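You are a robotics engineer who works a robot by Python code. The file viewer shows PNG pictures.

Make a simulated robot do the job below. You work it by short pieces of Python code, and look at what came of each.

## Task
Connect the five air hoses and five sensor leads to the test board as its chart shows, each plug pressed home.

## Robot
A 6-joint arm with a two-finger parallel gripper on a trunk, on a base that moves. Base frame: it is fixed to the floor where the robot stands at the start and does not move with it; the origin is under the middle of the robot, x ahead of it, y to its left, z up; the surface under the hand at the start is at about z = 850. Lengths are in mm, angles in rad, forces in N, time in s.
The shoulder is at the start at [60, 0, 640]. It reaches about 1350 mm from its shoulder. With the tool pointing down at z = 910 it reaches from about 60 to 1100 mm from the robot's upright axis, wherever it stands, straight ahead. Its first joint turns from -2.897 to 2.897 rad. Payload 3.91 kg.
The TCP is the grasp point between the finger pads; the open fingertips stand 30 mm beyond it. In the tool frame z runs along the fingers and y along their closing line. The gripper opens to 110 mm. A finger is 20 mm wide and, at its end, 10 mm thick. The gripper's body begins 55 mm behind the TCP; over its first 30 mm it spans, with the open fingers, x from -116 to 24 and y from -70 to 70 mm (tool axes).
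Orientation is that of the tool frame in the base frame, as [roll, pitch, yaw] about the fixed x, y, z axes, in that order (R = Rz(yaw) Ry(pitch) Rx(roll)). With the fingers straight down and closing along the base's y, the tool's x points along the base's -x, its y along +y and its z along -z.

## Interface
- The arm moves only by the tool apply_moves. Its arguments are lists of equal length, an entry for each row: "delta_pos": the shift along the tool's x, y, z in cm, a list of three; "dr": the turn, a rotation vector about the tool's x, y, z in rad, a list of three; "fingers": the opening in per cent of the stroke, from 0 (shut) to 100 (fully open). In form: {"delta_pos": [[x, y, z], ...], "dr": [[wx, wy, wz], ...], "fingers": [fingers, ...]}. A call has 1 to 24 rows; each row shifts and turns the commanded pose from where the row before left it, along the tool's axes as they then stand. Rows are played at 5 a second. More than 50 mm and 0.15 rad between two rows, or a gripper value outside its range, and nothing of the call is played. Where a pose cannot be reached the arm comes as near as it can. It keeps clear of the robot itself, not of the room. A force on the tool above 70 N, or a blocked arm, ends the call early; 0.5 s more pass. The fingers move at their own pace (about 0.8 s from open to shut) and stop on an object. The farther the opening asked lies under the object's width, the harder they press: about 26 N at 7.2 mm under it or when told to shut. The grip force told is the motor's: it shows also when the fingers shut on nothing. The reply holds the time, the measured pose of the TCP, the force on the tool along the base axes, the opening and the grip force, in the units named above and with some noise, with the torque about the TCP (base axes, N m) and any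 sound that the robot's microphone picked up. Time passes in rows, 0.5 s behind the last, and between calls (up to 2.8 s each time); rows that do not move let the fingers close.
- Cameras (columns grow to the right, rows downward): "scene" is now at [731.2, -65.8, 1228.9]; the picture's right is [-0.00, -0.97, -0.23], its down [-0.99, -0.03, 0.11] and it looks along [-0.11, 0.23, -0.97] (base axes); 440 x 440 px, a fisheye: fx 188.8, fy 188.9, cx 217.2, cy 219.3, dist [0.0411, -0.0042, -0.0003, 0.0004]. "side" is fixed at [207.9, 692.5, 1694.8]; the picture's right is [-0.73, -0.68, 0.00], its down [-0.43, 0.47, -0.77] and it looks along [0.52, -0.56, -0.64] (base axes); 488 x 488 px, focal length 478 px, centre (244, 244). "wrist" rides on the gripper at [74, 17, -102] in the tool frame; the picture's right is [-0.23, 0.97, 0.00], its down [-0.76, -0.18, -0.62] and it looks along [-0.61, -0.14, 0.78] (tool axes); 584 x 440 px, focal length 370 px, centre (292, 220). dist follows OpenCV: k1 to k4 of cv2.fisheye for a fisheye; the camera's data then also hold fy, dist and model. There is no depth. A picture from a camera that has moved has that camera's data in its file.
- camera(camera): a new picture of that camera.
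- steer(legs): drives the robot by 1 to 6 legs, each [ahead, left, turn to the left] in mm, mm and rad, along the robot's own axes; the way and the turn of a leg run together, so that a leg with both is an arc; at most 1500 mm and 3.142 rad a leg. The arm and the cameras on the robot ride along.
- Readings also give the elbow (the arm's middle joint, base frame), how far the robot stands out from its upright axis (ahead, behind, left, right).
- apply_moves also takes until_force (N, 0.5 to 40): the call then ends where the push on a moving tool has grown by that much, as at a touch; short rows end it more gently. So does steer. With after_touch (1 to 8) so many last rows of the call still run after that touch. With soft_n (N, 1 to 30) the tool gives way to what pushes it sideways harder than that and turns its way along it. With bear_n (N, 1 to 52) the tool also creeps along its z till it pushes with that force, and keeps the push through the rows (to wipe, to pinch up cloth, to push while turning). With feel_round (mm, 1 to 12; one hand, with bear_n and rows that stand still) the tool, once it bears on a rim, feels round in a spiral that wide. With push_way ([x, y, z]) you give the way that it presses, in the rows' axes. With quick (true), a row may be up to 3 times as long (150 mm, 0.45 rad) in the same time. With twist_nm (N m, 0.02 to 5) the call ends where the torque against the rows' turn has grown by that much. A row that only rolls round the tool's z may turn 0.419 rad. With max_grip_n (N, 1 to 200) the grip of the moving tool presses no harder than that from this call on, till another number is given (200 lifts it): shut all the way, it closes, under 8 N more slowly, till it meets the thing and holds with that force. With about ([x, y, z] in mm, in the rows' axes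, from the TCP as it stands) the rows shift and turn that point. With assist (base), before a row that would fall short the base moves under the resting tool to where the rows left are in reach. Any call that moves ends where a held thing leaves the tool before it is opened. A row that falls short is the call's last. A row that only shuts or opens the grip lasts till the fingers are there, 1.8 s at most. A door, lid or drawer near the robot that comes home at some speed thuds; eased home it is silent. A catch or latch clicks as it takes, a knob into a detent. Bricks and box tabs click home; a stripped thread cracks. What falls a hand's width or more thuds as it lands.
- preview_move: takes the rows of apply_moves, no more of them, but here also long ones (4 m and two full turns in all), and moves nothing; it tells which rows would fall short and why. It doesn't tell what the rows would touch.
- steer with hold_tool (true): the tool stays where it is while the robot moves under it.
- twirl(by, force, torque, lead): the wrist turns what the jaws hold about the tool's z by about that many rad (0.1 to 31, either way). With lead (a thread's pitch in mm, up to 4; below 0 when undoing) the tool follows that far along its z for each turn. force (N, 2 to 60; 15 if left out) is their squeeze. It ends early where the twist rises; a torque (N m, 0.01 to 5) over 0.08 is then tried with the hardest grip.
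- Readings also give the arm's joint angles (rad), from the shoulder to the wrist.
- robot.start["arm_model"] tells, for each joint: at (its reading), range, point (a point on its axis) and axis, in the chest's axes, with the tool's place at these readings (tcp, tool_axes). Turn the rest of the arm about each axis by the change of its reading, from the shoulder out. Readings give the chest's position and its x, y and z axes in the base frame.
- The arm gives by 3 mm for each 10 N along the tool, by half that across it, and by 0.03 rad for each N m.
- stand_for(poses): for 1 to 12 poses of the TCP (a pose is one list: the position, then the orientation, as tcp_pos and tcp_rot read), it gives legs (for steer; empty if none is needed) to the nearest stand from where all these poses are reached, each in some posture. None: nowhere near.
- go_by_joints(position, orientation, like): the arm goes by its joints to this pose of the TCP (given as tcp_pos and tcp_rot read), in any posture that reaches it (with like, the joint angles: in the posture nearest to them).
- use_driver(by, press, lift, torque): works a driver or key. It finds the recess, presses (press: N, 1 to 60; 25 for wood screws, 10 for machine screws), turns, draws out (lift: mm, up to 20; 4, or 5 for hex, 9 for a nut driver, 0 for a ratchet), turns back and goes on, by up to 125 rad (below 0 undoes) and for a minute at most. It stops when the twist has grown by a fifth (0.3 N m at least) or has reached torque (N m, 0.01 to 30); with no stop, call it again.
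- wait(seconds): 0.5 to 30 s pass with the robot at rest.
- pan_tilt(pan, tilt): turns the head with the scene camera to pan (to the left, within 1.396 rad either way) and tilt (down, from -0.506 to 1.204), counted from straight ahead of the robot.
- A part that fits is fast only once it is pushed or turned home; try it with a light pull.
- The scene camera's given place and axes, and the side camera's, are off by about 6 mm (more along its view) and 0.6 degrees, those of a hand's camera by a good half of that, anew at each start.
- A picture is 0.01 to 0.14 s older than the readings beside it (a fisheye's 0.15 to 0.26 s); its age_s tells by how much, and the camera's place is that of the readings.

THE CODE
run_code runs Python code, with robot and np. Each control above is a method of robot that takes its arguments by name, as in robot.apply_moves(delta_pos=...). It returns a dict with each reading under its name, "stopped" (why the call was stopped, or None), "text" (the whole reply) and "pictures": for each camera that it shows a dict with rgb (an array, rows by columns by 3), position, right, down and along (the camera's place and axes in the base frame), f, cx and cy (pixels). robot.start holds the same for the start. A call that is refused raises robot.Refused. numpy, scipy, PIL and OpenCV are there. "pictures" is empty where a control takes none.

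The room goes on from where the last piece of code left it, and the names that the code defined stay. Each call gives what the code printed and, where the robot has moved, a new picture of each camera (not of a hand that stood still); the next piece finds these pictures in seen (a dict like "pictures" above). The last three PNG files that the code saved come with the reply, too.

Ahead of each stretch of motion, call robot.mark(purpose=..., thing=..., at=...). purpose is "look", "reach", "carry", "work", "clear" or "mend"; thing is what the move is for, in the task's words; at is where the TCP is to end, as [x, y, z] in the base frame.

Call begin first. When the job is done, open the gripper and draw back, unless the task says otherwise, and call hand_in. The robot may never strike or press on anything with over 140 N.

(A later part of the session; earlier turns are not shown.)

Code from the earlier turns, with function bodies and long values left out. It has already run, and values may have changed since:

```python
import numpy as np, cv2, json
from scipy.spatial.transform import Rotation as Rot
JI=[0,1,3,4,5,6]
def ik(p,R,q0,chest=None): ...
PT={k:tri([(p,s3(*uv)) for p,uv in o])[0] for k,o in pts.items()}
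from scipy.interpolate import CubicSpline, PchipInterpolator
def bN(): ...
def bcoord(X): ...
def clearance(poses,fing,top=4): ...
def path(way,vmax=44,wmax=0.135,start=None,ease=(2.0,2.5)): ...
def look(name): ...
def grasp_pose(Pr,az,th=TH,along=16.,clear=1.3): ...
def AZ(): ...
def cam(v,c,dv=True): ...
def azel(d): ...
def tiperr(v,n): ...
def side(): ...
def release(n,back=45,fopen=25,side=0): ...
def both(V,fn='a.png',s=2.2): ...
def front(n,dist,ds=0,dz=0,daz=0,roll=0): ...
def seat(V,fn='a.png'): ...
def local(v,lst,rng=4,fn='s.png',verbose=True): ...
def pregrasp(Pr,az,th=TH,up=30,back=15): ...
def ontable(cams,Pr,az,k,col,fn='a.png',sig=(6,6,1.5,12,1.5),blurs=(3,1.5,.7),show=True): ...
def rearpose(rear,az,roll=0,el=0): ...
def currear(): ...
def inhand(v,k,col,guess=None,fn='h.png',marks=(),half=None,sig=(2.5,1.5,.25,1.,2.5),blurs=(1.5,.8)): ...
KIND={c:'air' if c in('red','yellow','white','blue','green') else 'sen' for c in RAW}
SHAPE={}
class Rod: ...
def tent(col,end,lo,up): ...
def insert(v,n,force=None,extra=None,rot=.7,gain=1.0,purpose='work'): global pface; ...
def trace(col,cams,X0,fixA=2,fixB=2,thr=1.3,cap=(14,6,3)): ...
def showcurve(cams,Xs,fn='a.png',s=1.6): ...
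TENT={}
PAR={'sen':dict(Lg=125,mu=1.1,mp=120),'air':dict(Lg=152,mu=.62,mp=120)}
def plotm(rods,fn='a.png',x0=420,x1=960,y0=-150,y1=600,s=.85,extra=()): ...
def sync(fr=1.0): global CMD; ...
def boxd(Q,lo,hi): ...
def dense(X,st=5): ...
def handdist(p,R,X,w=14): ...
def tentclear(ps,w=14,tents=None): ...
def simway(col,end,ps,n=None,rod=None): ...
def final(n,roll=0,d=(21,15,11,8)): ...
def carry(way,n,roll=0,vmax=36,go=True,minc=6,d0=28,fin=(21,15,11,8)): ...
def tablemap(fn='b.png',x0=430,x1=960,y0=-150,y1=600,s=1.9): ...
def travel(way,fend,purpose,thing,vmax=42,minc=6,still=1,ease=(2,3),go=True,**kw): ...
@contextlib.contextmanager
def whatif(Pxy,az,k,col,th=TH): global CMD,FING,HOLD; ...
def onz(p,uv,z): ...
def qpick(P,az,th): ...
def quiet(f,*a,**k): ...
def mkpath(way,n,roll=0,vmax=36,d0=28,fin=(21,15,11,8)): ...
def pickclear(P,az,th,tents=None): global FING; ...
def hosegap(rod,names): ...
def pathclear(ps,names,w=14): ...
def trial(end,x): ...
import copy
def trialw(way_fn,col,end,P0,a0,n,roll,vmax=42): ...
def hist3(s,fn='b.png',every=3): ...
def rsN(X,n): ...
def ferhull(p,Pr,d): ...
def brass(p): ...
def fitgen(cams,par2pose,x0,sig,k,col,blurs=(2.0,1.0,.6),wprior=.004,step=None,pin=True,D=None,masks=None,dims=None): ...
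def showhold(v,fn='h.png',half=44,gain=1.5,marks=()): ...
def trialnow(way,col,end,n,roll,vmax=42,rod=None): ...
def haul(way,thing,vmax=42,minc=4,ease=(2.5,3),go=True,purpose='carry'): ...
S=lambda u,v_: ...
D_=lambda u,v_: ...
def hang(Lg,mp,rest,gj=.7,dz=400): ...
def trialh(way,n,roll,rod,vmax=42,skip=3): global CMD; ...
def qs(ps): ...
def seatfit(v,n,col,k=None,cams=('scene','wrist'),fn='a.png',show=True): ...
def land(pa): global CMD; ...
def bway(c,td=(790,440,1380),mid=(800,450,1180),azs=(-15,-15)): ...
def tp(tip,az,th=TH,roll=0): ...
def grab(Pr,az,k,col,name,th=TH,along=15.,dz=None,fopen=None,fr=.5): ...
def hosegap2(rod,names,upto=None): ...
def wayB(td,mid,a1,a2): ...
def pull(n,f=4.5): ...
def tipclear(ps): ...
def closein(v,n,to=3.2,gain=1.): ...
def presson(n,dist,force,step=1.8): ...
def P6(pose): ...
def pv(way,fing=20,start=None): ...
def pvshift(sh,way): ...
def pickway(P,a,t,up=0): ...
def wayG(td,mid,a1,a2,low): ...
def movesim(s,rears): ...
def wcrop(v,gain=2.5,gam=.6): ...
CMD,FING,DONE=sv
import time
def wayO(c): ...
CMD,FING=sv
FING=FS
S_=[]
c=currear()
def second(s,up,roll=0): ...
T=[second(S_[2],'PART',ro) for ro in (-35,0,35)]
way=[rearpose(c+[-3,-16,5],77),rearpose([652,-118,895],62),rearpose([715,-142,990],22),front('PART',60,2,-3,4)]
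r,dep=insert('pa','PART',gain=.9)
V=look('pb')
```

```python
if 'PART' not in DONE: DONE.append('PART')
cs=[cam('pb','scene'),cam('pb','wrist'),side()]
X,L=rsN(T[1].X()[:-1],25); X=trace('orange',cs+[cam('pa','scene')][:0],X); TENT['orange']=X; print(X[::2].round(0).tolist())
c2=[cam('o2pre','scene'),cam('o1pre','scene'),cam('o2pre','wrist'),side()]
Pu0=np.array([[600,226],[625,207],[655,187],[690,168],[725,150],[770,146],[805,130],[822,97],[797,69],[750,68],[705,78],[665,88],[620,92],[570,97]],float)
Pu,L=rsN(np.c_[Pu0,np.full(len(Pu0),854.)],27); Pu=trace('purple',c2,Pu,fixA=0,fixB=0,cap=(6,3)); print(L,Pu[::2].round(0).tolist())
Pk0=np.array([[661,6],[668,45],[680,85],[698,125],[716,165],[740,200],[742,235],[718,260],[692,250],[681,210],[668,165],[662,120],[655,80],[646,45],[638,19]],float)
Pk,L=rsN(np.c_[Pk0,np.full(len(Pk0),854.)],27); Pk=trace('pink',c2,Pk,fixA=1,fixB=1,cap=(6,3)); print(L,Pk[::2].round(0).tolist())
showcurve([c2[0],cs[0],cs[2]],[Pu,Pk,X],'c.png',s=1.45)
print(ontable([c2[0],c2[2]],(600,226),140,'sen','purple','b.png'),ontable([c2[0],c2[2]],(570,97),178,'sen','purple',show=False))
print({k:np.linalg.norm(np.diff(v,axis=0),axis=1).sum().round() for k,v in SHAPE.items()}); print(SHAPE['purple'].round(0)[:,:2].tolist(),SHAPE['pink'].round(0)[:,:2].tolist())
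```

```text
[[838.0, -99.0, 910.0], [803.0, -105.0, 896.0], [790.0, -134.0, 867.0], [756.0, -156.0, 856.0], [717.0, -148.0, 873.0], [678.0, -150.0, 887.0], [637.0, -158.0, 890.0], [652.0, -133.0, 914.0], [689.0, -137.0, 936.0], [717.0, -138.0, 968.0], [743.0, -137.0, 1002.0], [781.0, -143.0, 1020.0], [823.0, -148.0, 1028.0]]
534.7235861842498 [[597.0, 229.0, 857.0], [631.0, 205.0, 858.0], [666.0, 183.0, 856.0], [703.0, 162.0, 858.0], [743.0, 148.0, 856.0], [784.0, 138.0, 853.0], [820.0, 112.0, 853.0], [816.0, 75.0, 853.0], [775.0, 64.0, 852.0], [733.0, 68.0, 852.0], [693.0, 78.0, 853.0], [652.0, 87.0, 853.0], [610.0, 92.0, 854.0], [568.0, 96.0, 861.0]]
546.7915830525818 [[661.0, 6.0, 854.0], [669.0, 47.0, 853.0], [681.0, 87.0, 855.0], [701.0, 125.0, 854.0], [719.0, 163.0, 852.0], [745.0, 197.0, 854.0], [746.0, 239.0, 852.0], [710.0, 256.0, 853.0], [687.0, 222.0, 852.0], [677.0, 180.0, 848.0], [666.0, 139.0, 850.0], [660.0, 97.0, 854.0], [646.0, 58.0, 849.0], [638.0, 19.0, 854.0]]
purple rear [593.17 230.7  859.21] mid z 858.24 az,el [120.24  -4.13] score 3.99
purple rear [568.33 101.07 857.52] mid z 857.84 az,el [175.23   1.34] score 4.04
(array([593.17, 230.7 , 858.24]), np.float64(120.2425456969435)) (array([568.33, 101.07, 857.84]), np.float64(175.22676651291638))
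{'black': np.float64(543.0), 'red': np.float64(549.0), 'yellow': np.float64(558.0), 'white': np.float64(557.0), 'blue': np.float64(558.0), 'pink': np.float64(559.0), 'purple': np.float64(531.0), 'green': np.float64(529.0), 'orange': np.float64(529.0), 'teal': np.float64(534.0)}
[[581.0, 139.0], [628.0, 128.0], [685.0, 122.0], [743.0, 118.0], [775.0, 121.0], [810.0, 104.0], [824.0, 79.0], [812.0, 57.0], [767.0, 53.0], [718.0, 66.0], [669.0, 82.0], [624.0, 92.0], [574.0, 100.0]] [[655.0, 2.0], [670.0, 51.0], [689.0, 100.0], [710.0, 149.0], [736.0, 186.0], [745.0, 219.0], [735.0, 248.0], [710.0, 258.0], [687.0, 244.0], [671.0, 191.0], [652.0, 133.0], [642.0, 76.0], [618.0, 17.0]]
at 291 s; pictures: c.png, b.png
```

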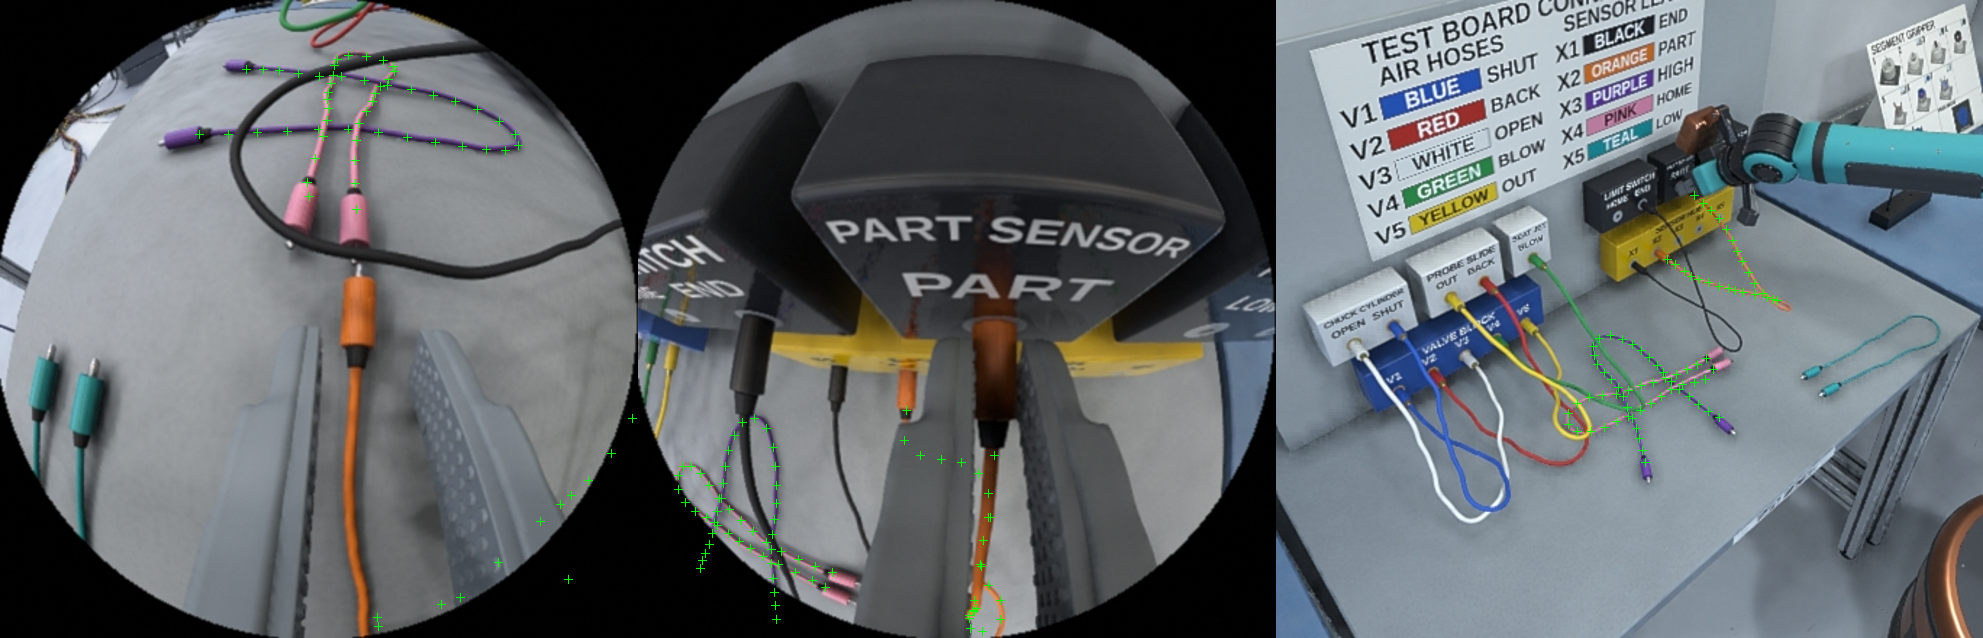

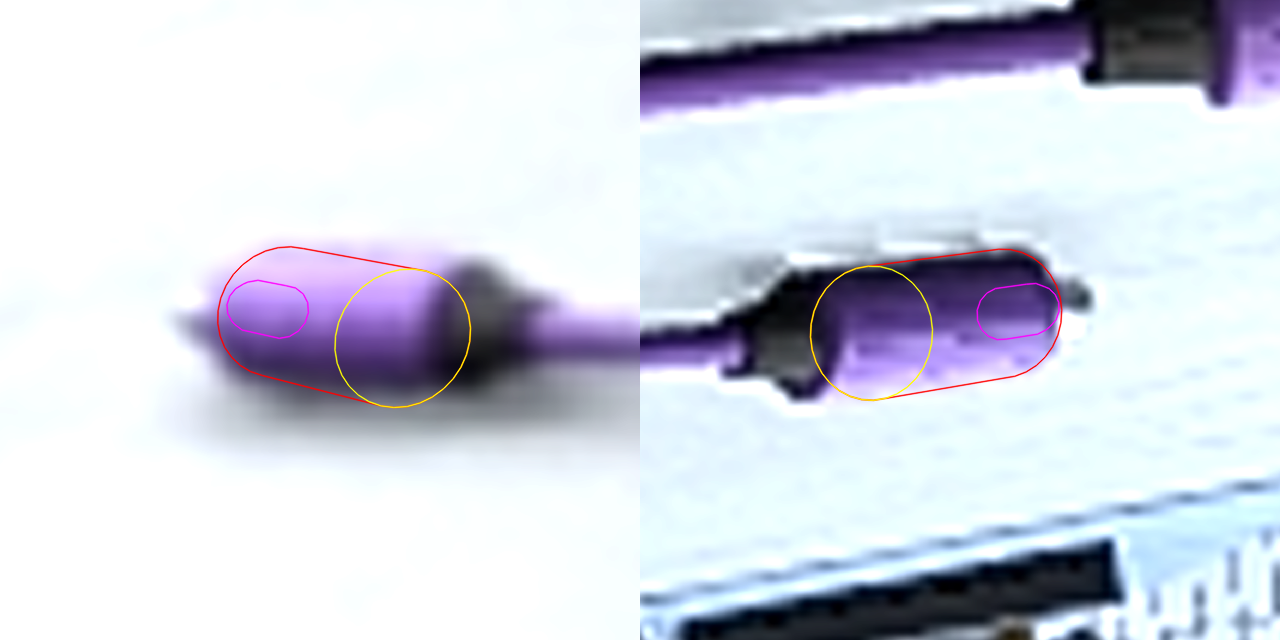

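```python
TENT['orange']=T[1].X()[:-1]
FS=FING; FING=22
for P_,a_,ths in (((597,229),138,(45,48,55)),((568,100),176,(48,)),((661,6),-101,(30,40,48)),((638,18),-109,(30,40,48))):
    for th in ths:
        print(P_,th,qpick(P_,a_,th)[1].round(2),end=' '); tentclear([pregrasp(P_,a_,th,60,0),pregrasp(P_,a_,th,28,10),grasp_pose(np.array([*P_,857.]),a_,th,14.)],24); print()
FING=FS
TP=[tent('purple',e,'X3','HIGH') for e in (0,1)]
for s in TP: print(s.X()[::3].round(0).tolist())
D0=list(DONE)
with whatif((597,229),138,'sen','purple',48):
    def ev(n,ro,tents):
        ps=[front(n,a,roll=ro) for a in (60,30,8,-9.5)]; print(n,ro,[(k,v[0]) for k,v in clearance(ps,12,4)],'q5',qs(ps)[-1].round(2)); tentclear(ps,tents=tents)
    for ro in (35,40,45): ev('X3',ro,{'orange':TENT['orange']})
    DONE+=['X3','HIGH']; tt={'orange':TENT['orange'],'pu0':TP[0].X()[:-1]}
    for ro in (0,5,10,15): ev('X4',ro,tt)
    DONE+=['X4']
    for ro in (-25,-15,45,55,65): ev('X5',ro,tt)
DONE[:]=D0
```

```text
(597, 229) 45 0.49 red . . 26b
yellow 29b 16b 2b
green 36c 12w -2w

(597, 229) 48 0.47 red . . 23b
yellow 27b 16b 2b
green 33w 6w -9w

(597, 229) 55 0.42 red . 39b 16b
yellow 24b 17b 6b
green 19w 0w -11w

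(568, 100) 48 0.08 black 29b 16b 18b
green . 28b 14b

(661, 6) 30 0.38 black -6f 9h 1h
green . 20c 15c

(661, 6) 40 0.26 black 0f 11h -9h
green 22c -1c 8c

(661, 6) 48 0.16 black 0f 15h -14h
green 4c -5c 5w

(638, 18) 30 0.33 black -2f 15h -2h
green . 19c 9c

(638, 18) 40 0.2 black 3f 16h -8h
green 21c -5c 2c

(638, 18) 48 0.09 black 6f 19h -6h
green 2c -7c 1c

[[832.0, -154.0, 910.0], [782.0, -164.0, 905.0], [736.0, -206.0, 891.0], [704.0, -259.0, 874.0], [651.0, -287.0, 863.0], [641.0, -255.0, 900.0], [690.0, -260.0, 944.0], [736.0, -276.0, 986.0], [787.0, -288.0, 1022.0]]
[[832.0, -154.0, 910.0], [781.0, -158.0, 904.0], [722.0, -178.0, 889.0], [669.0, -207.0, 870.0], [628.0, -254.0, 854.0], [657.0, -294.0, 885.0], [697.0, -284.0, 933.0], [737.0, -283.0, 982.0], [787.0, -288.0, 1022.0]]
X3 35 [(('fing', 'hub'), 5.3), (('head', 'upX'), 10.2), (('head', 'hub'), 14.4), (('body', 'PART'), 21.0)] q5 [-0.12  0.13  1.86  0.88  0.27 -0.24  0.  ]
orange -8c -17b -22b -19b
X3 40 [(('fing', 'hub'), 5.3), (('head', 'hub'), 9.5), (('head', 'upX'), 10.8), (('body', 'PART'), 20.7)] q5 [-0.1   0.13  1.87  1.14  0.29 -0.44  0.  ]
orange -6c -14b -16b -13b
X3 45 [(('fing', 'hub'), 5.3), (('head', 'hub'), 8.1), (('head', 'upX'), 10.8), (('body', 'PART'), 20.8)] q5 [-0.08  0.13  1.89  1.37  0.33 -0.6   0.  ]
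orange -5c -11b -12b -9b
X4 0 [(('fing', 'hub'), 5.4), (('head', 'upX'), 8.2), (('head', 'PART'), 18.4), (('fing', 'X3'), 26.5)] q5 [-0.17  0.13  1.8  -0.51  0.44  0.66  0.  ]
orange -15b -18b -18b -15b
pu0 4f -4b -2b 0b
X4 5 [(('fing', 'hub'), 5.4), (('head', 'upX'), 8.2), (('head', 'PART'), 27.4), (('fing', 'X3'), 27.6)] q5 [-0.15  0.13  1.81 -0.36  0.4   0.57  0.  ]
orange -11b -12b -11b -10b
pu0 2b -9b -7b -6b
X4 10 [(('fing', 'hub'), 5.4), (('head', 'upX'), 8.4), (('head', 'HIGH'), 24.2), (('fing', 'X3'), 29.0)] q5 [-0.13  0.12  1.82 -0.18  0.36  0.46  0.  ]
orange -7b -7b -5b -4b
pu0 -2b -14b -13b -12b
X4 15 [(('fing', 'hub'), 5.4), (('head', 'upX'), 8.9), (('head', 'HIGH'), 11.3), (('body', 'PART'), 27.8)] q5 [-0.11  0.12  1.83  0.02  0.33  0.32  0.  ]
orange -3b -2b 0b 2b
pu0 -5b -20b -20b -12b
X5 -25 [(('fing', 'hub'), 5.3), (('head', 'upX'), 8.1), (('head', 'PART'), 14.1), (('fing', 'X4'), 18.6)] q5 [-0.19  0.14  1.81 -0.99  0.63  0.77  0.  ]
orange 2b -2b 5b 14b
pu0 6f -6b -16b -17b
X5 -15 [(('fing', 'hub'), 5.3), (('head', 'upX'), 8.1), (('head', 'HIGH'), 21.0), (('fing', 'X4'), 22.6)] q5 [-0.15  0.13  1.82 -0.79  0.53  0.7   0.  ]
orange 17b 14b 13b 13b
pu0 -1f -9b -21b -26b
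X5 45 [(('fing', 'hub'), 5.3), (('head', 'upX'), 10.8), (('head', 'HIGH'), 19.4), (('body', 'HIGH'), 24.5)] q5 [ 0.09  0.12  1.91 -1.77 -0.49  2.45  0.  ]
pu0 0f -9b -21b -25b
X5 55 [(('fing', 'hub'), 5.3), (('head', 'upX'), 13.6), (('body', 'HIGH'), 21.8), (('body', 'table'), 26.0)] q5 [ 0.12  0.13  1.94 -1.54 -0.59  2.35  0.  ]
pu0 8f -5b -16b -15b
X5 65 [(('fing', 'hub'), 5.3), (('body', 'table'), 13.7), (('body', 'HIGH'), 25.6), (('head', 'upX'), 27.9)] q5 [ 0.14  0.15  1.96 -1.37 -0.7   2.3   0.  ]
pu0 15f 1b -9b -6b
at 291 s; pictures: none, as the robot has not moved
```

```python
def rodfrom(col,end,X):
    s=Rod(col,end,**PAR[KIND[col]]); X=X[::-1] if end else X; t=np.r_[0,np.cumsum(np.linalg.norm(np.diff(X[:,:2],axis=0),axis=1))]; c_=CubicSpline(t/t[-1],X[:,:2],bc_type='natural')
    u=np.r_[0,np.cumsum(s.L[:-1])]; um=np.r_[(u[1:]+u[:-1])/2/s.len,1.]; T_=c_(um.clip(0,1),1); s.R=Rot.from_euler('z',np.arctan2(T_[:,1],T_[:,0])[:,None]).as_matrix(); s.p0=np.r_[X[0,:2],854.]; s.R00=s.R[0].copy(); s.az0=azel(-s.R[0][:,0])[0]
    return s
RP=rodfrom('purple',0,Pu); print(RP.az0,RP.loose())
def liftway(c): return [rearpose(c+[-5,-4,16],138),rearpose([590,175,915],134),rearpose([630,130,1030],122),rearpose([720,130,1220],100,0,5),rearpose([770,130,1400],75,0,10),rearpose([750,90,1470],50,0,10)]
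with whatif((597,229),RP.az0,'sen','purple',48):
    ps=path(liftway(currear()),vmax=42,ease=(2.5,3)); print(len(ps),clearance(ps,12,3)); tentclear(ps)
    s=simway('purple',0,ps,None,rod=copy.deepcopy(RP))
    q=qpick((597,229),RP.az0,48)[0]
    for p,R in ps[::3]+[ps[-1]]: q,e=ik(p,R,q); print(p.round(0),q[JI].round(2),round(e,2))
print(hosegap2(s,['green','black','yellow'])); print(np.array([X[-1] for X in s.hist]).round(0).tolist()); hist3(s,'c.png',2)
```

```text
147.75837140957609 (array([567.31, 101.92, 854.  ]), np.float64(177.14502538122764))
21 [(('fing', 'table'), (3.8, 0)), (('wcam', 'table'), (26.2, 0)), (('body', 'table'), (50.3, 0))]
red 25b 37b . . . . . . . . . . . . . . . . . . .
black . . . 18c 17c . . . . . . . . . . . . . . . .
yellow -2b 10b . . . . . . . . . . . . . . . . . . .
green -7w 2w 19b 34b . . . . . . . . . . . . . . . . .
[601. 225. 881.] [-0.56  0.44  1.46  0.76  1.62 -2.08] 0.0
[596. 164. 947.] [-0.48  0.31  1.54  0.8   1.58 -1.95] 0.0
[ 634.  124. 1054.] [-0.41  0.27  1.4   0.83  1.62 -1.74] 0.0
[ 688.  122. 1164.] [-0.37  0.32  1.14  0.88  1.62 -1.47] 0.0
[ 733.  121. 1277.] [-0.34  0.4   0.83  0.9   1.59 -1.15] 0.0
[ 765.  120. 1396.] [-0.34  0.64  0.16  0.82  1.63 -0.68] 0.02
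[ 754.   96. 1477.] [-0.37  0.55  0.16  0.53  1.46 -0.39] 0.08
[ 743.   82. 1491.] [-0.39  0.52  0.16  0.4   1.46 -0.3 ] 0.07
{'green': '20 15 19 . . . . . . . . . . . . . . . . . . .', 'black': '. . . . . . . . . . . . . . . . . . . . . .', 'yellow': '. . . . . . . . . . . . . . . . . . . . . .'}
[[540.0, 103.0, 853.0], [540.0, 103.0, 853.0], [540.0, 103.0, 853.0], [540.0, 103.0, 853.0], [540.0, 103.0, 853.0], [540.0, 103.0, 853.0], [540.0, 104.0, 853.0], [540.0, 104.0, 853.0], [539.0, 105.0, 851.0], [539.0, 105.0, 852.0], [539.0, 105.0, 852.0], [539.0, 105.0, 853.0], [552.0, 101.0, 853.0], [608.0, 88.0, 854.0], [691.0, 75.0, 854.0], [712.0, 81.0, 891.0], [709.0, 87.0, 926.0], [701.0, 86.0, 952.0], [690.0, 80.0, 972.0], [681.0, 76.0, 982.0], [676.0, 74.0, 986.0], [677.0, 74.0, 986.0]]
at 291 s; pictures: c.png
```

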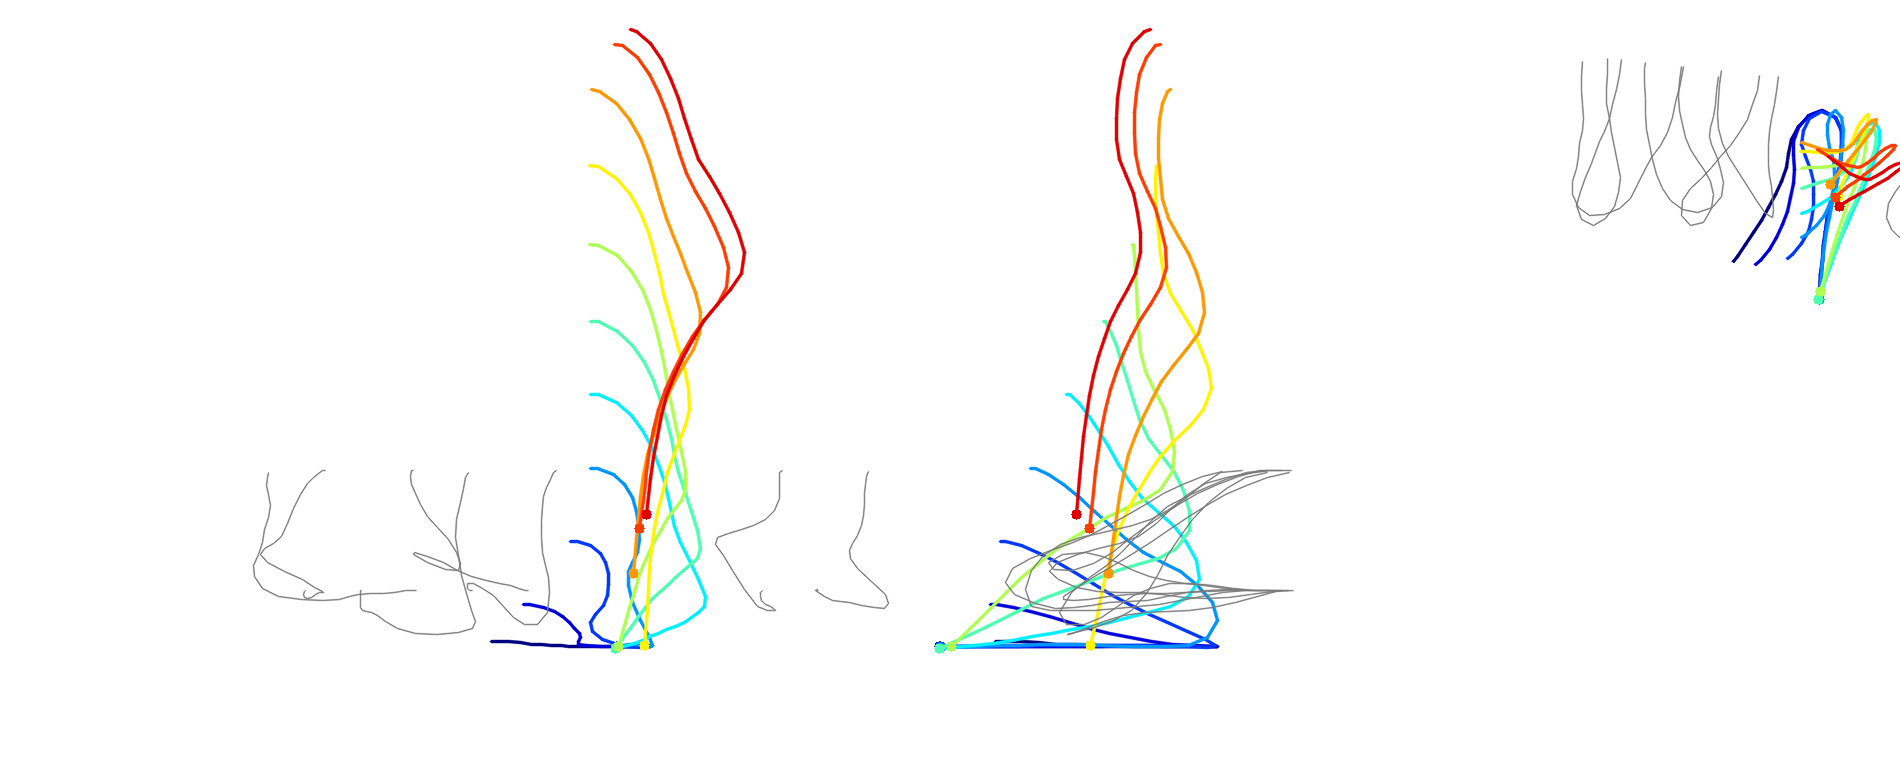

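```python
RK=[rodfrom('pink',e,Pk) for e in (0,1)]; print([(r_.az0,r_.loose()) for r_ in RK])
ways=[lambda c:[rearpose(c+[2,16,5],-103),rearpose([665,65,890],-95),rearpose([720,70,990],-50),front('HOME',60,12,0,-8)],
      lambda c:[rearpose(c+[2,16,5],-103),rearpose([690,65,890],-100),rearpose([780,70,990],-80),front('HOME',55,15,0,-35)],
      lambda c:[rearpose(c+[2,16,5],-103),rearpose([645,65,895],-85),rearpose([660,65,1000],-20),front('HOME',90,12,0,0)]]
S_=[]
for e,P_ in ((1,(638,18)),(0,(661,6))):
    with whatif(P_,RK[e].az0,'sen','pink',35):
        for w in ways:
            ps=mkpath(w(currear()),'HOME',0); print(len(ps),clearance(ps,12,2)); tentclear(ps); s=simway('pink',e,ps,'HOME',rod=copy.deepcopy(RK[e])); S_.append(s)
sd0=side(); plotm(S_,'c.png',x0=400,x1=960,y0=-350,y1=380)
```

```text
[(np.float64(-99.16453904434087), (array([639.02,  17.33, 854.  ]), np.float64(-87.4112932521123))), (np.float64(-88.11436182218596), (array([660.05,   4.93, 854.  ]), np.float64(-99.07199953665284)))]
21 [(('fing', 'table'), (1.4, 0)), (('fing', 'upX'), (21.3, 20))]
black -9h -8h -3h 18h . 39p 33p 35f . . . . . . . 39f 30f 30f 30f 30f 30f
green 0c -3c -10c -1c 16c 33c 39b . . . . . . . . . . . . . .
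23 [(('fing', 'table'), (1.4, 0)), (('fing', 'upX'), (21.3, 22))]
black -9h -8h -3h 14h 35h . . . . . . . . . . . 39f 33f 30f 30f 30f 30f 30f
green -0c -4c -11c -9c -4c 1c 10c 25c 35b . . . . . . . . . . . . . .
23 [(('fing', 'table'), (1.4, 0)), (('fing', 'upX'), (21.3, 22))]
black -9h -8h -1h 16h 34h . 34p 28p 25p 26p 30p 37p . . . . . 35f 30f 30f 30f 30f 30f
green -0c -4c -9c 8c 31c . . . . . . . . . . . . . . . . . .
19 [(('fing', 'table'), (4.1, 0)), (('fing', 'upX'), (21.3, 18))]
black -8h -1h 30h . 32p 30p 36f . . . . . . 39f 30f 30f 30f 30f 30f
yellow . . 37c . . . . . . . . . . . . . . . .
green 4c -15c 7c 29c . . . . . . . . . . . . . . .
21 [(('fing', 'table'), (4.2, 0)), (('fing', 'upX'), (21.3, 20))]
black -9h -1h 28h . . . . . . . . . . . 39f 33f 30f 30f 30f 30f 30f
yellow . . 39c . . . . . . . . . . . . . . . . . .
green 4c -14c -5c 0c 8c 21c 34b . . . . . . . . . . . . . .
22 [(('fing', 'table'), (4.2, 0)), (('fing', 'upX'), (21.3, 21))]
black -9h 0h 20h 37h 39p 32p 27p 24p 26p 31p 38p . . . . . 35f 30f 30f 30f 30f 30f
green 4c -11c 10c 35c . . . . . . . . . . . . . . . . . .
0 pink loose [648.12 -30.44 853.3 ] -149
1 pink loose [645.01 -20.57 853.29] -155
2 pink loose [684.   -55.45 853.22] -127
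3 pink loose [623.7    8.83 853.44] -118
4 pink loose [626.77  10.74 853.44] -118
5 pink loose [625.24  -0.74 853.43] -115
at 291 s; pictures: c.png
```

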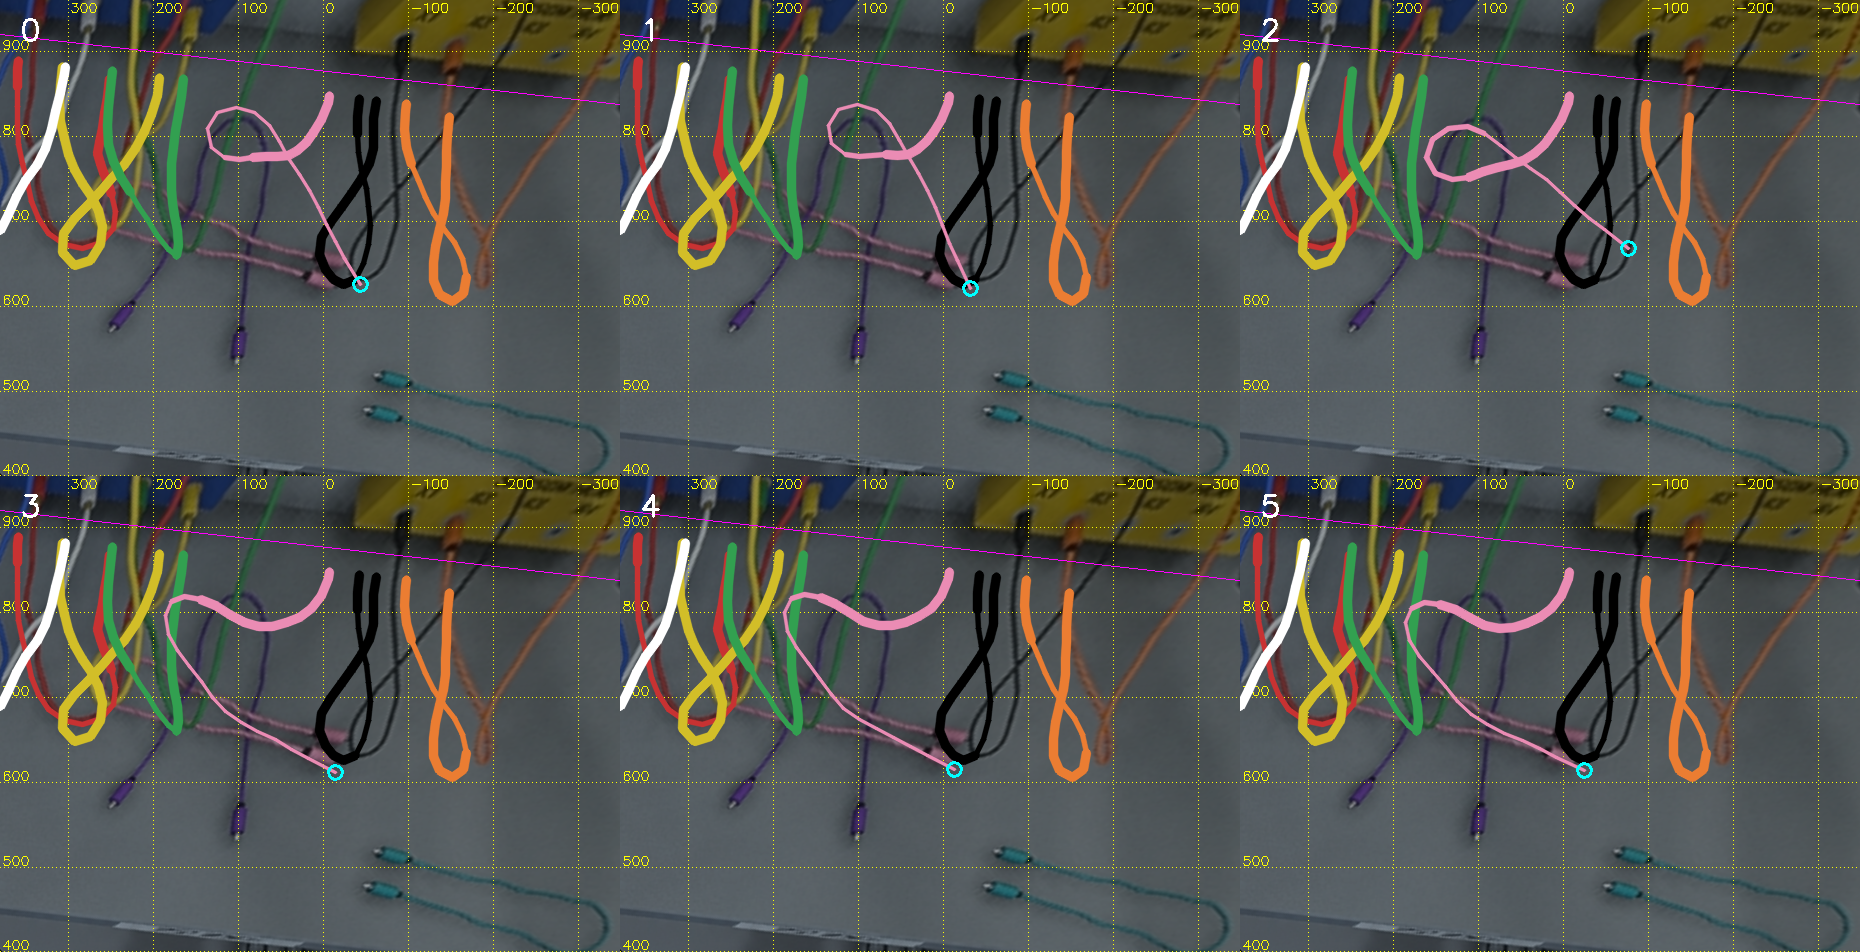

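```python
RK[1]=rodfrom('pink',1,np.r_[Pk[:-2],[[646.5,43,854],[638,18.5,854]]]); print(RK[1].az0)
ways=[lambda c:[rearpose(c+[-8,4,8],-109),rearpose([575,-5,885],-105),rearpose([550,-150,900],-90),rearpose([600,-290,915],-50),rearpose([730,-260,915],0,10),front('X4',55,-12,2,5,18)],
      lambda c:[rearpose(c+[-8,4,8],-109),rearpose([575,-5,885],-105),rearpose([545,-150,900],-95),rearpose([560,-360,915],-70),rearpose([700,-340,915],10,10),front('X4',55,-20,2,15,18)],
      lambda c:[rearpose(c+[-8,4,8],-109),rearpose([575,-5,885],-105),rearpose([540,-120,920],-60),rearpose([560,-240,930],-15),rearpose([720,-235,920],-5,10),front('X4',55,-6,2,0,18)]]
S_=[]
for e,P_,a_ in ((1,(638,18),-109),(0,(661,6),-101)):
    with whatif(P_,a_,'sen','pink',48):
        for w in ways:
            ps=mkpath(w(currear()),'X4',20,vmax=42); print(len(ps),clearance(ps,12,2)); tentclear(ps); s=simway('pink',e,ps,'X4',rod=copy.deepcopy(RK[e])); S_.append(s)
plotm(S_,'c.png',x0=400,x1=960,y0=-450,y1=280)
```

```text
-116.88548851103761
25 [(('fing', 'table'), (11.5, 0)), (('fing', 'hub'), (22.9, 24))]
black 6h 16b 6b -3b 19b 37c . . . . . . . . . . . . . . . . . . .
green -4c 4c . . . . . . . . . . . . . . . . . . . . . . .
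orange . . . . . 31f 20b 11b 28b . . . . . . . . . . 12b 3b 4b 5b 5b 6b
32 [(('fing', 'table'), (11.5, 0)), (('fing', 'hub'), (22.9, 31))]
black 6h 16b 7b -2b 20b 32c 33c . . . . . . . . . . . . . . . . . . . . . . . . .
green -4c 4c . . . . . . . . . . . . . . . . . . . . . . . . . . . . . .
orange . . . . . 36b 13b 18b 37c 38c . . . . . . . . . . . . . . . 28b 9b 3b 4b 5b 5b 6b
25 [(('fing', 'table'), (11.4, 0)), (('fing', 'hub'), (22.9, 24))]
black 5h 16b 10b 16b 25b 36b . . . . . . . . . . . . . . . . . . .
green -4c 4c . . . . . . . . . . . . . . . . . . . . . . .
orange . . . . . . . . 36p 33f 36f . . . . . . . 28b 4b 3b 4b 5b 5b 6b
26 [(('fing', 'table'), (3.3, 0)), (('fing', 'hub'), (22.9, 25))]
black -12h -4h 12b 9b -1b 15b 37c . . . . . . . . . . . . . . . . . . .
green 2w 7c 7c 36c . . . . . . . . . . . . . . . . . . . . . .
orange . . . . . . 31f 22b 10b 26b . . . . . . . . . . 13b 3b 4b 5b 5b 6b
33 [(('fing', 'table'), (3.2, 0)), (('fing', 'hub'), (22.9, 32))]
black -12h -4h 12b 9b 0b 16b 33c 32c . . . . . . . . . . . . . . . . . . . . . . . . .
green 2w 7c 7c 35c . . . . . . . . . . . . . . . . . . . . . . . . . . . . .
orange . . . . . . 37f 16b 14b 38c 37c . . . . . . . . . . . . . . . 29b 9b 3b 4b 5b 5b 6b
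26 [(('fing', 'table'), (3.2, 0)), (('fing', 'hub'), (22.9, 25))]
black -12h -4h 12b 10b 19b 26b 36b . . . . . . . . . . . . . . . . . . .
green 2w 7c 7c 34c . . . . . . . . . . . . . . . . . . . . . .
orange . . . . . . . . . 36p 33f 35f . . . . . . . 29b 4b 3b 4b 5b 5b 6b
0 pink loose [744.25 -55.73 853.4 ] 21
1 pink loose [732.51 -65.44 853.4 ] 26
2 pink loose [712.08 -22.79 853.4 ] 35
3 pink loose [ 644.16 -308.6   853.38] -61
4 pink loose [ 775.64 -271.42  853.38] 9
5 pink loose [656.33 -58.12 853.39] 77
at 291 s; pictures: c.png
```

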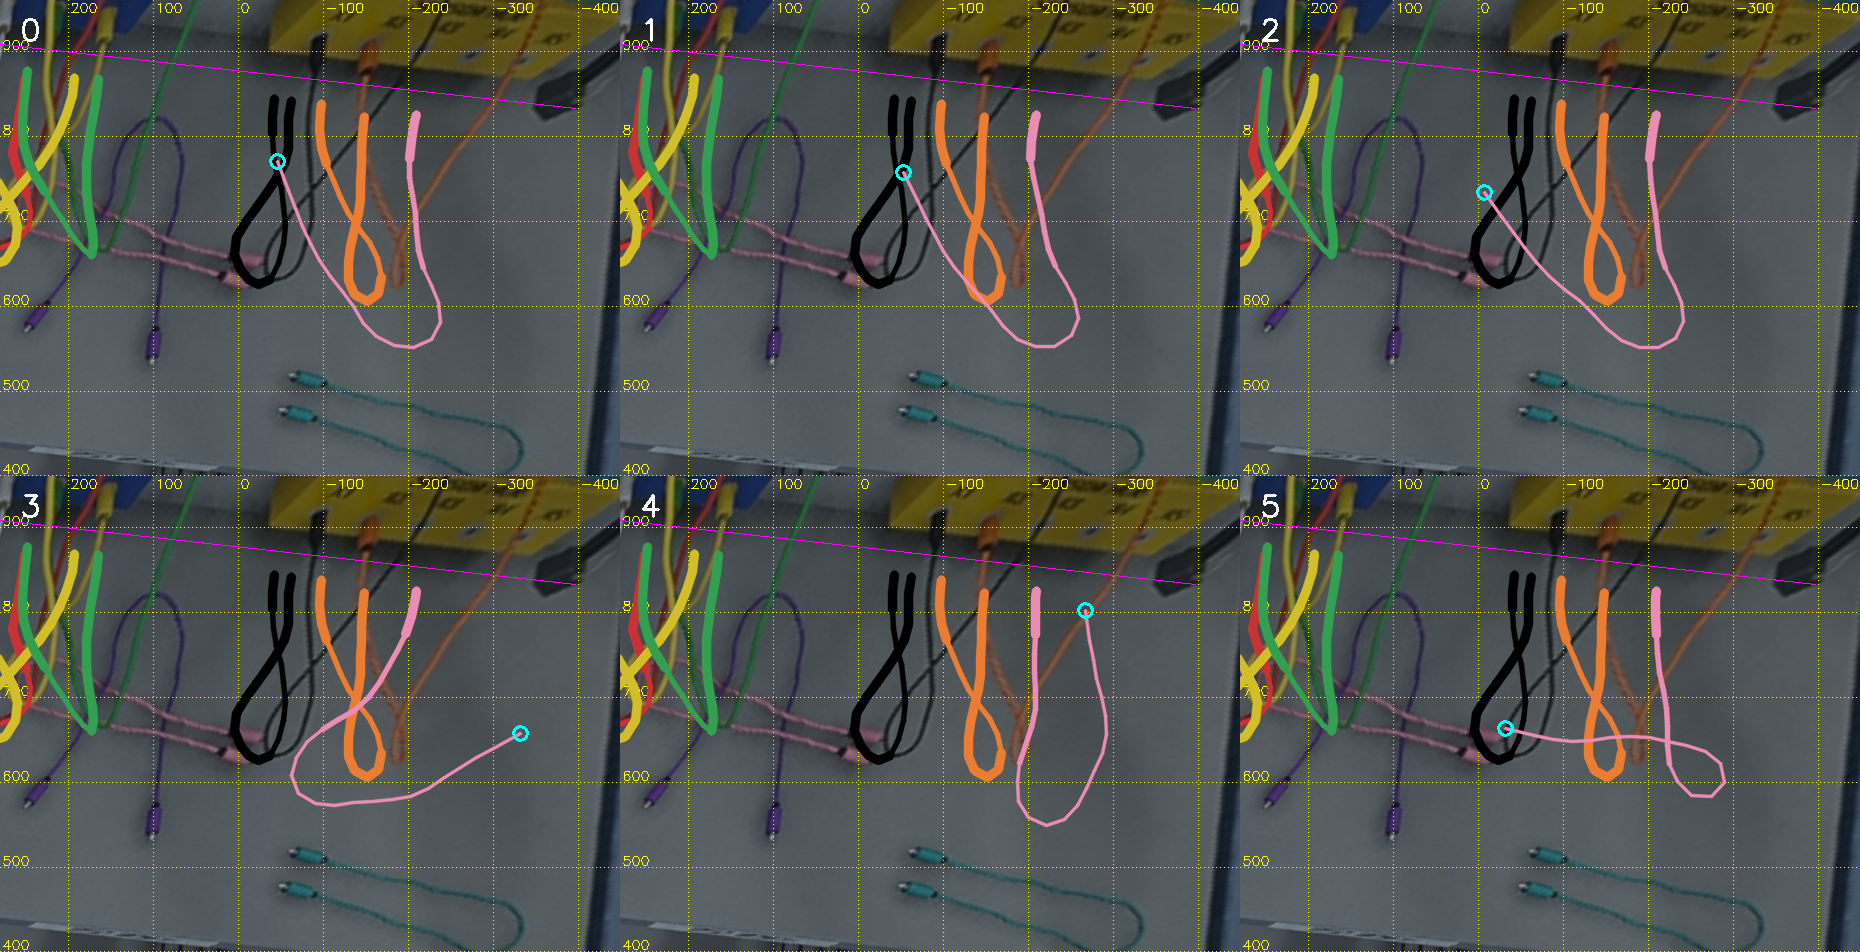

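```python
def liftway(c): return [rearpose(c+[-5,-4,16],140),rearpose([590,175,915],134),rearpose([630,130,1030],120),rearpose([725,130,1220],95,0,8),rearpose([775,120,1385],65,0,18)]
def overway(): return [rearpose([715,50,1465],35,0,20),rearpose([680,-120,1480],15,0,20)]
def layway(x):
    return [rearpose([x[0],x[1],1370],x[2],0,15),rearpose([x[3],x[4],1130],x[5],5,5),rearpose([x[6],x[7],975],x[8],22),front('X3',62,-28,6,x[9],37)]
def pickscore(P_,a_,th=48):
    global FING
    FS=FING; FING=22; o=[]
    for X in (TENT['orange'],TENT['black']):
        X=dense(X); o.append(min(handdist(p,R,X,24)[0] for p,R in [pregrasp(P_,a_,th,28,10),grasp_pose(np.array([P_[0],P_[1],857.]),a_,th,14.)]))
    FING=FS; return min(o),clearance([grasp_pose(np.array([P_[0],P_[1],857.]),a_,th,14.)],22,9)
t0=time.time()
with whatif((597,229),RP.az0,'sen','purple',48):
    ps=path(liftway(currear())+overway(),vmax=42,ease=(2.5,1)); HANG=simway('purple',0,ps,None,rod=copy.deepcopy(RP)); HC=ps[-1]
    print(len(ps),clearance(ps,12,3)); print(hosegap2(HANG,['green','black','orange'])); print(np.array([X[-1] for X in HANG.hist]).round(0).tolist()[-12:])
    q=qpick((597,229),RP.az0,48)[0]
    for p,R in ps[::3]+[ps[-1]]: q,e=ik(p,R,q); print(p.round(0),q[JI].round(2),round(e,2))
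def laytrial(x,rod=None):
    global CMD
    with whatif((597,229),RP.az0,'sen','purple',48):
        CMD=HC; ps=mkpath(layway(x),'X3',40,vmax=42); s=simway('purple',0,ps,'X3',rod=copy.deepcopy(rod or HANG)); s.ps=ps
    P_,a_=s.loose(); A=np.concatenate(s.hist); low=A[A[:,2]<868]; c,cl=pickscore(P_,a_); cl=[v[0] for k,v in cl if k[1]!='table']
    s.info=dict(x=np.round(x).astype(int).tolist(),n=len(ps),P=P_[:2].round().tolist(),az=round(a_),pick=round(c),rig=min(cl),ymin=round(low[:,1].min()),xmin=round(low[:,0].min()),nmax=round(bcoord(low)[:,0].max()))
    return s
print(time.time()-t0); t0=time.time()
S_=[laytrial(np.array(x,float)) for x in ([660,-290,0,690,-270,0,735,-220,0,0],[680,-330,0,720,-300,20,750,-240,15,8],[640,-260,-20,640,-280,-30,700,-240,-15,-5],[700,-280,40,740,-270,50,760,-230,25,10],[640,-250,30,700,-300,60,750,-260,40,15],[680,-300,-50,700,-230,-40,740,-200,-15,-5])]
for s in S_: print(s.info)
print(time.time()-t0); plotm(S_,'c.png',x0=400,x1=960,y0=-450,y1=280)
```

```text
24 [(('fing', 'table'), (5.8, 0)), (('wcam', 'table'), (28.2, 0)), (('body', 'table'), (52.3, 0))]
{'green': '19 11 26 . . . . . . . . . . . . . . . . . . . . . .', 'black': '. . . . . . . . . . . . . . . . . . . . . . . . .', 'orange': '. . . . . . . . . . . . . . . . . . . . . . . . .'}
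[[636.0, 86.0, 854.0], [708.0, 85.0, 866.0], [710.0, 91.0, 897.0], [699.0, 90.0, 923.0], [681.0, 85.0, 945.0], [660.0, 73.0, 963.0], [643.0, 55.0, 976.0], [632.0, 23.0, 982.0], [625.0, -12.0, 987.0], [621.0, -50.0, 989.0], [618.0, -89.0, 990.0], [618.0, -89.0, 990.0]]
[601. 224. 883.] [-0.56  0.44  1.46  0.76  1.62 -2.08] 0.0
[598. 157. 958.] [-0.47  0.29  1.54  0.8   1.57 -1.93] 0.0
[ 641.  123. 1069.] [-0.4   0.26  1.38  0.84  1.59 -1.68] 0.0
[ 699.  121. 1180.] [-0.35  0.31  1.14  0.91  1.55 -1.4 ] 0.0
[ 744.  117. 1296.] [-0.33  0.35  0.89  0.93  1.42 -1.08] 0.0
[ 769.  107. 1405.] [-0.35  0.37  0.68  0.76  1.2  -0.71] 0.0
[ 720.   64. 1472.] [-0.41  0.22  0.76  0.35  1.02 -0.31] 0.0
[ 678.  -41. 1496.] [-0.38  0.07  0.91  0.01  0.98 -0.01] 0.0
[ 666. -124. 1499.] [-0.28  0.    0.98 -0.02  0.98  0.02] 0.0
2.918844223022461
{'x': [660, -290, 0, 690, -270, 0, 735, -220, 0, 0], 'n': 24, 'P': [546.0, -222.0], 'az': 133, 'pick': 41, 'rig': 123.1, 'ymin': -431, 'xmin': 528, 'nmax': -77}
{'x': [680, -330, 0, 720, -300, 20, 750, -240, 15, 8], 'n': 25, 'P': [564.0, -279.0], 'az': 147, 'pick': 76, 'rig': 83.7, 'ymin': -461, 'xmin': 541, 'nmax': -36}
{'x': [640, -260, -20, 640, -280, -30, 700, -240, -15, -5], 'n': 24, 'P': [563.0, -118.0], 'az': 104, 'pick': -3, 'rig': 178.5, 'ymin': -408, 'xmin': 500, 'nmax': -128}
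{'x': [700, -280, 40, 740, -270, 50, 760, -230, 25, 10], 'n': 26, 'P': [595.0, -285.0], 'az': 147, 'pick': 85, 'rig': 55.8, 'ymin': -442, 'xmin': 572, 'nmax': 9}
{'x': [640, -250, 30, 700, -300, 60, 750, -260, 40, 15], 'n': 27, 'P': [558.0, -259.0], 'az': 142, 'pick': 63, 'rig': 96.0, 'ymin': -463, 'xmin': 537, 'nmax': -50}
{'x': [680, -300, -50, 700, -230, -40, 740, -200, -15, -5], 'n': 28, 'P': [719.0, -242.0], 'az': -79, 'pick': -27, 'rig': 62.2, 'ymin': -269, 'xmin': 521, 'nmax': -122}
13.312680721282959
0 purple loose [ 545.81 -221.52  853.41] 133
1 purple loose [ 563.66 -278.69  853.42] 147
2 purple loose [ 562.69 -118.41  853.41] 104
3 purple loose [ 595.03 -285.05  853.42] 147
4 purple loose [ 558.07 -258.58  853.42] 142
5 purple loose [ 718.77 -242.32  853.42] -79
at 291 s; pictures: c.png
```

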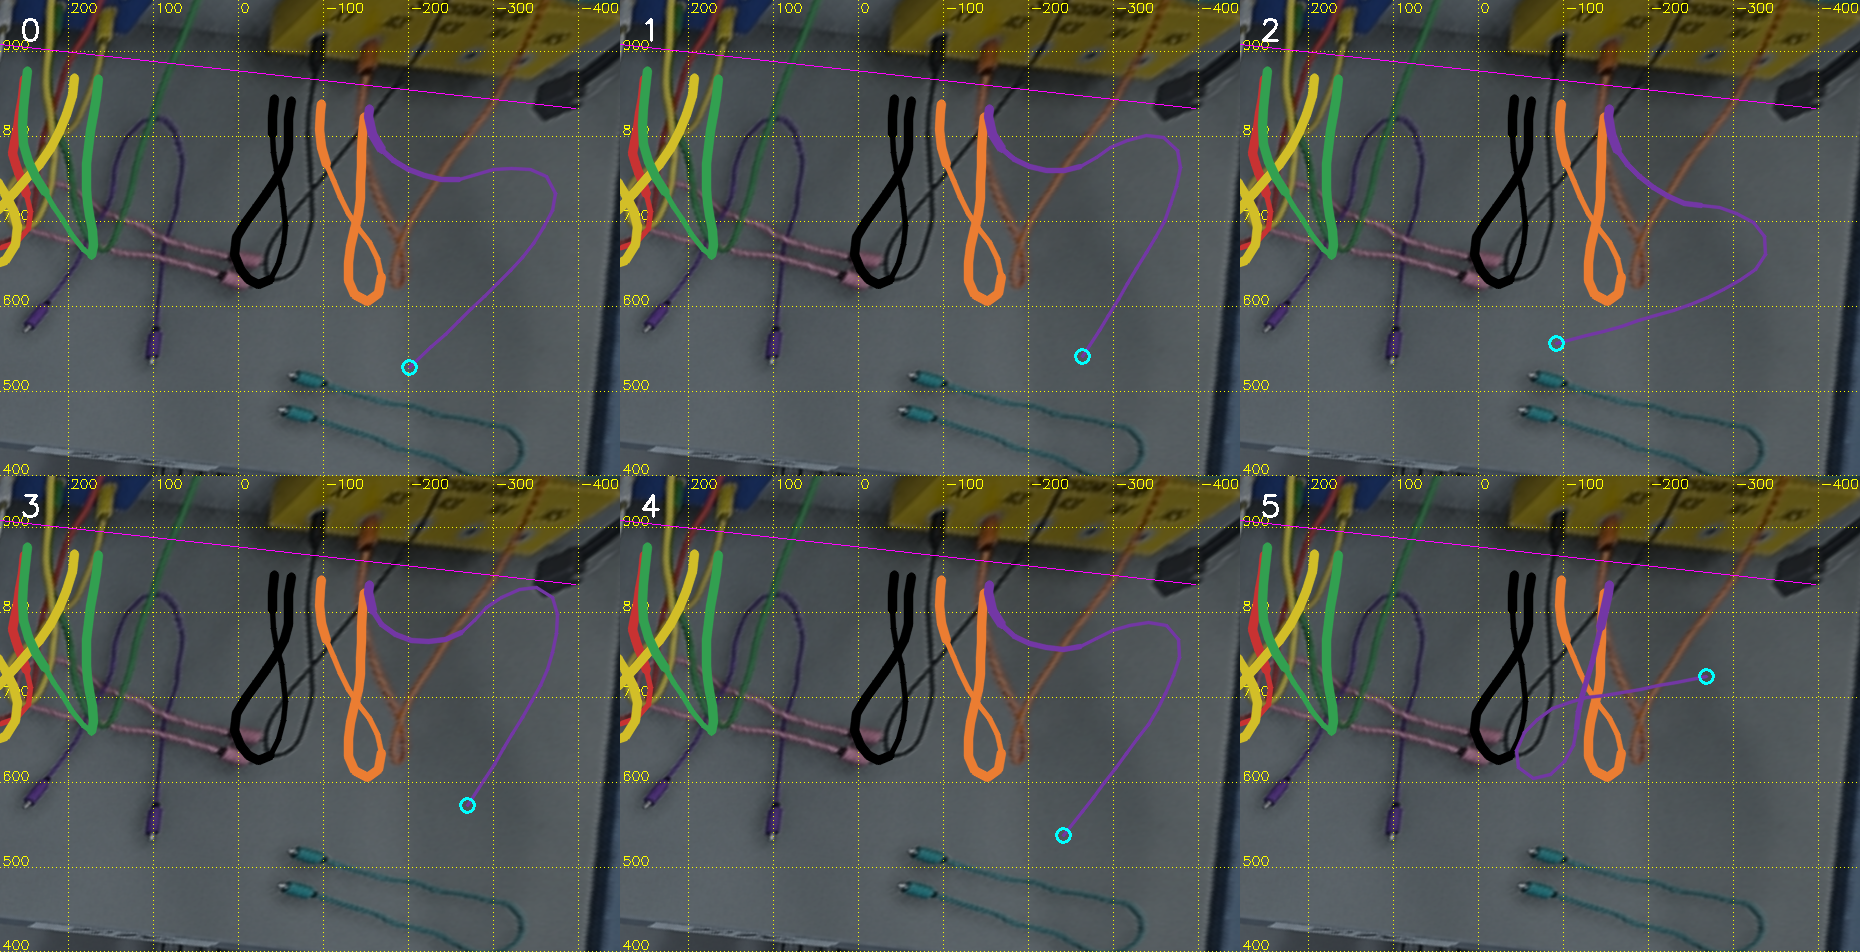

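```python
release('PART')
pre=pregrasp((596,230),140,46,up=30,back=0)
way=[tp((740,-60,1100),25,46),tp((640,110,1080),85,44),tp((578,232,975),130,45),pre]
ps=travel(way,24,'reach','purple sensor lead plug',still=2,go=False)
print(qs(ps)[::4].round(2))
travel(way,24,'reach','purple sensor lead plug',still=2)
V=look('u1pre'); both(V); cs=[cam('u1pre','scene'),cam('u1pre','wrist')]; Pr,az=ontable(cs,(596,230),140,'sen','purple','b.png')
```

```text
t 292.7 tcp [ 785.3 -144.4 1079.6] err [-0.84 -0.45  0.08] [-0.02  0.12 -0.04] F [-0.5, 0.3, 0.0] w 27.6 0.2 | None | ["joints allow a turn about the tool's z of: [2.269, -3.665]"]
22 rows [(('fing', 'table'), (31.3, 21)), (('fing', 'PART'), (33.4, 0)), (('fing', 'upX'), (52.1, 0))] every row is in reach
yellow . . . . . . . . . . . . . . . . . . . 40b 17b 10b
green . . . . . . . . . . . . . . . . . . . . 29w 18w
orange 34f . . . . . . . . . . . . . . . . . . . . .
[[-0.28  0.05  1.62 -0.4   0.68  0.54  0.  ]
 [-0.3  -0.01  1.61  0.18  0.76 -0.25  0.  ]
 [-0.33  0.01  1.58  0.55  0.96 -0.84  0.  ]
 [-0.4   0.1   1.51  0.72  1.23 -1.26  0.  ]
 [-0.51  0.24  1.44  0.78  1.46 -1.61  0.  ]
 [-0.56  0.39  1.45  0.76  1.58 -1.97  0.  ]]
22 rows [(('fing', 'table'), (31.3, 21)), (('fing', 'PART'), (33.4, 0)), (('fing', 'upX'), (52.1, 0))] every row is in reach
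yellow . . . . . . . . . . . . . . . . . . . 40b 17b 10b
green . . . . . . . . . . . . . . . . . . . . 29w 18w
orange 34f . . . . . . . . . . . . . . . . . . . . .
t 298.2 tcp [599.  226.7 908.2] err [-1.27  0.29 -1.13] [-0.25 -0.08 -0.07] F [-0.4, -0.2, -0.7] w 26.5 0.0 | None | ['mean force: [-0.31, -0.13, -0.14]', "joints allow a turn about the tool's z of: [4.887, -0.873]"]
purple rear [599.29 228.44 855.88] mid z 855.82 az,el [140.99  -0.24] score 4.05
at 298 s; pictures: scene, wrist, side, a.png, b.png
```

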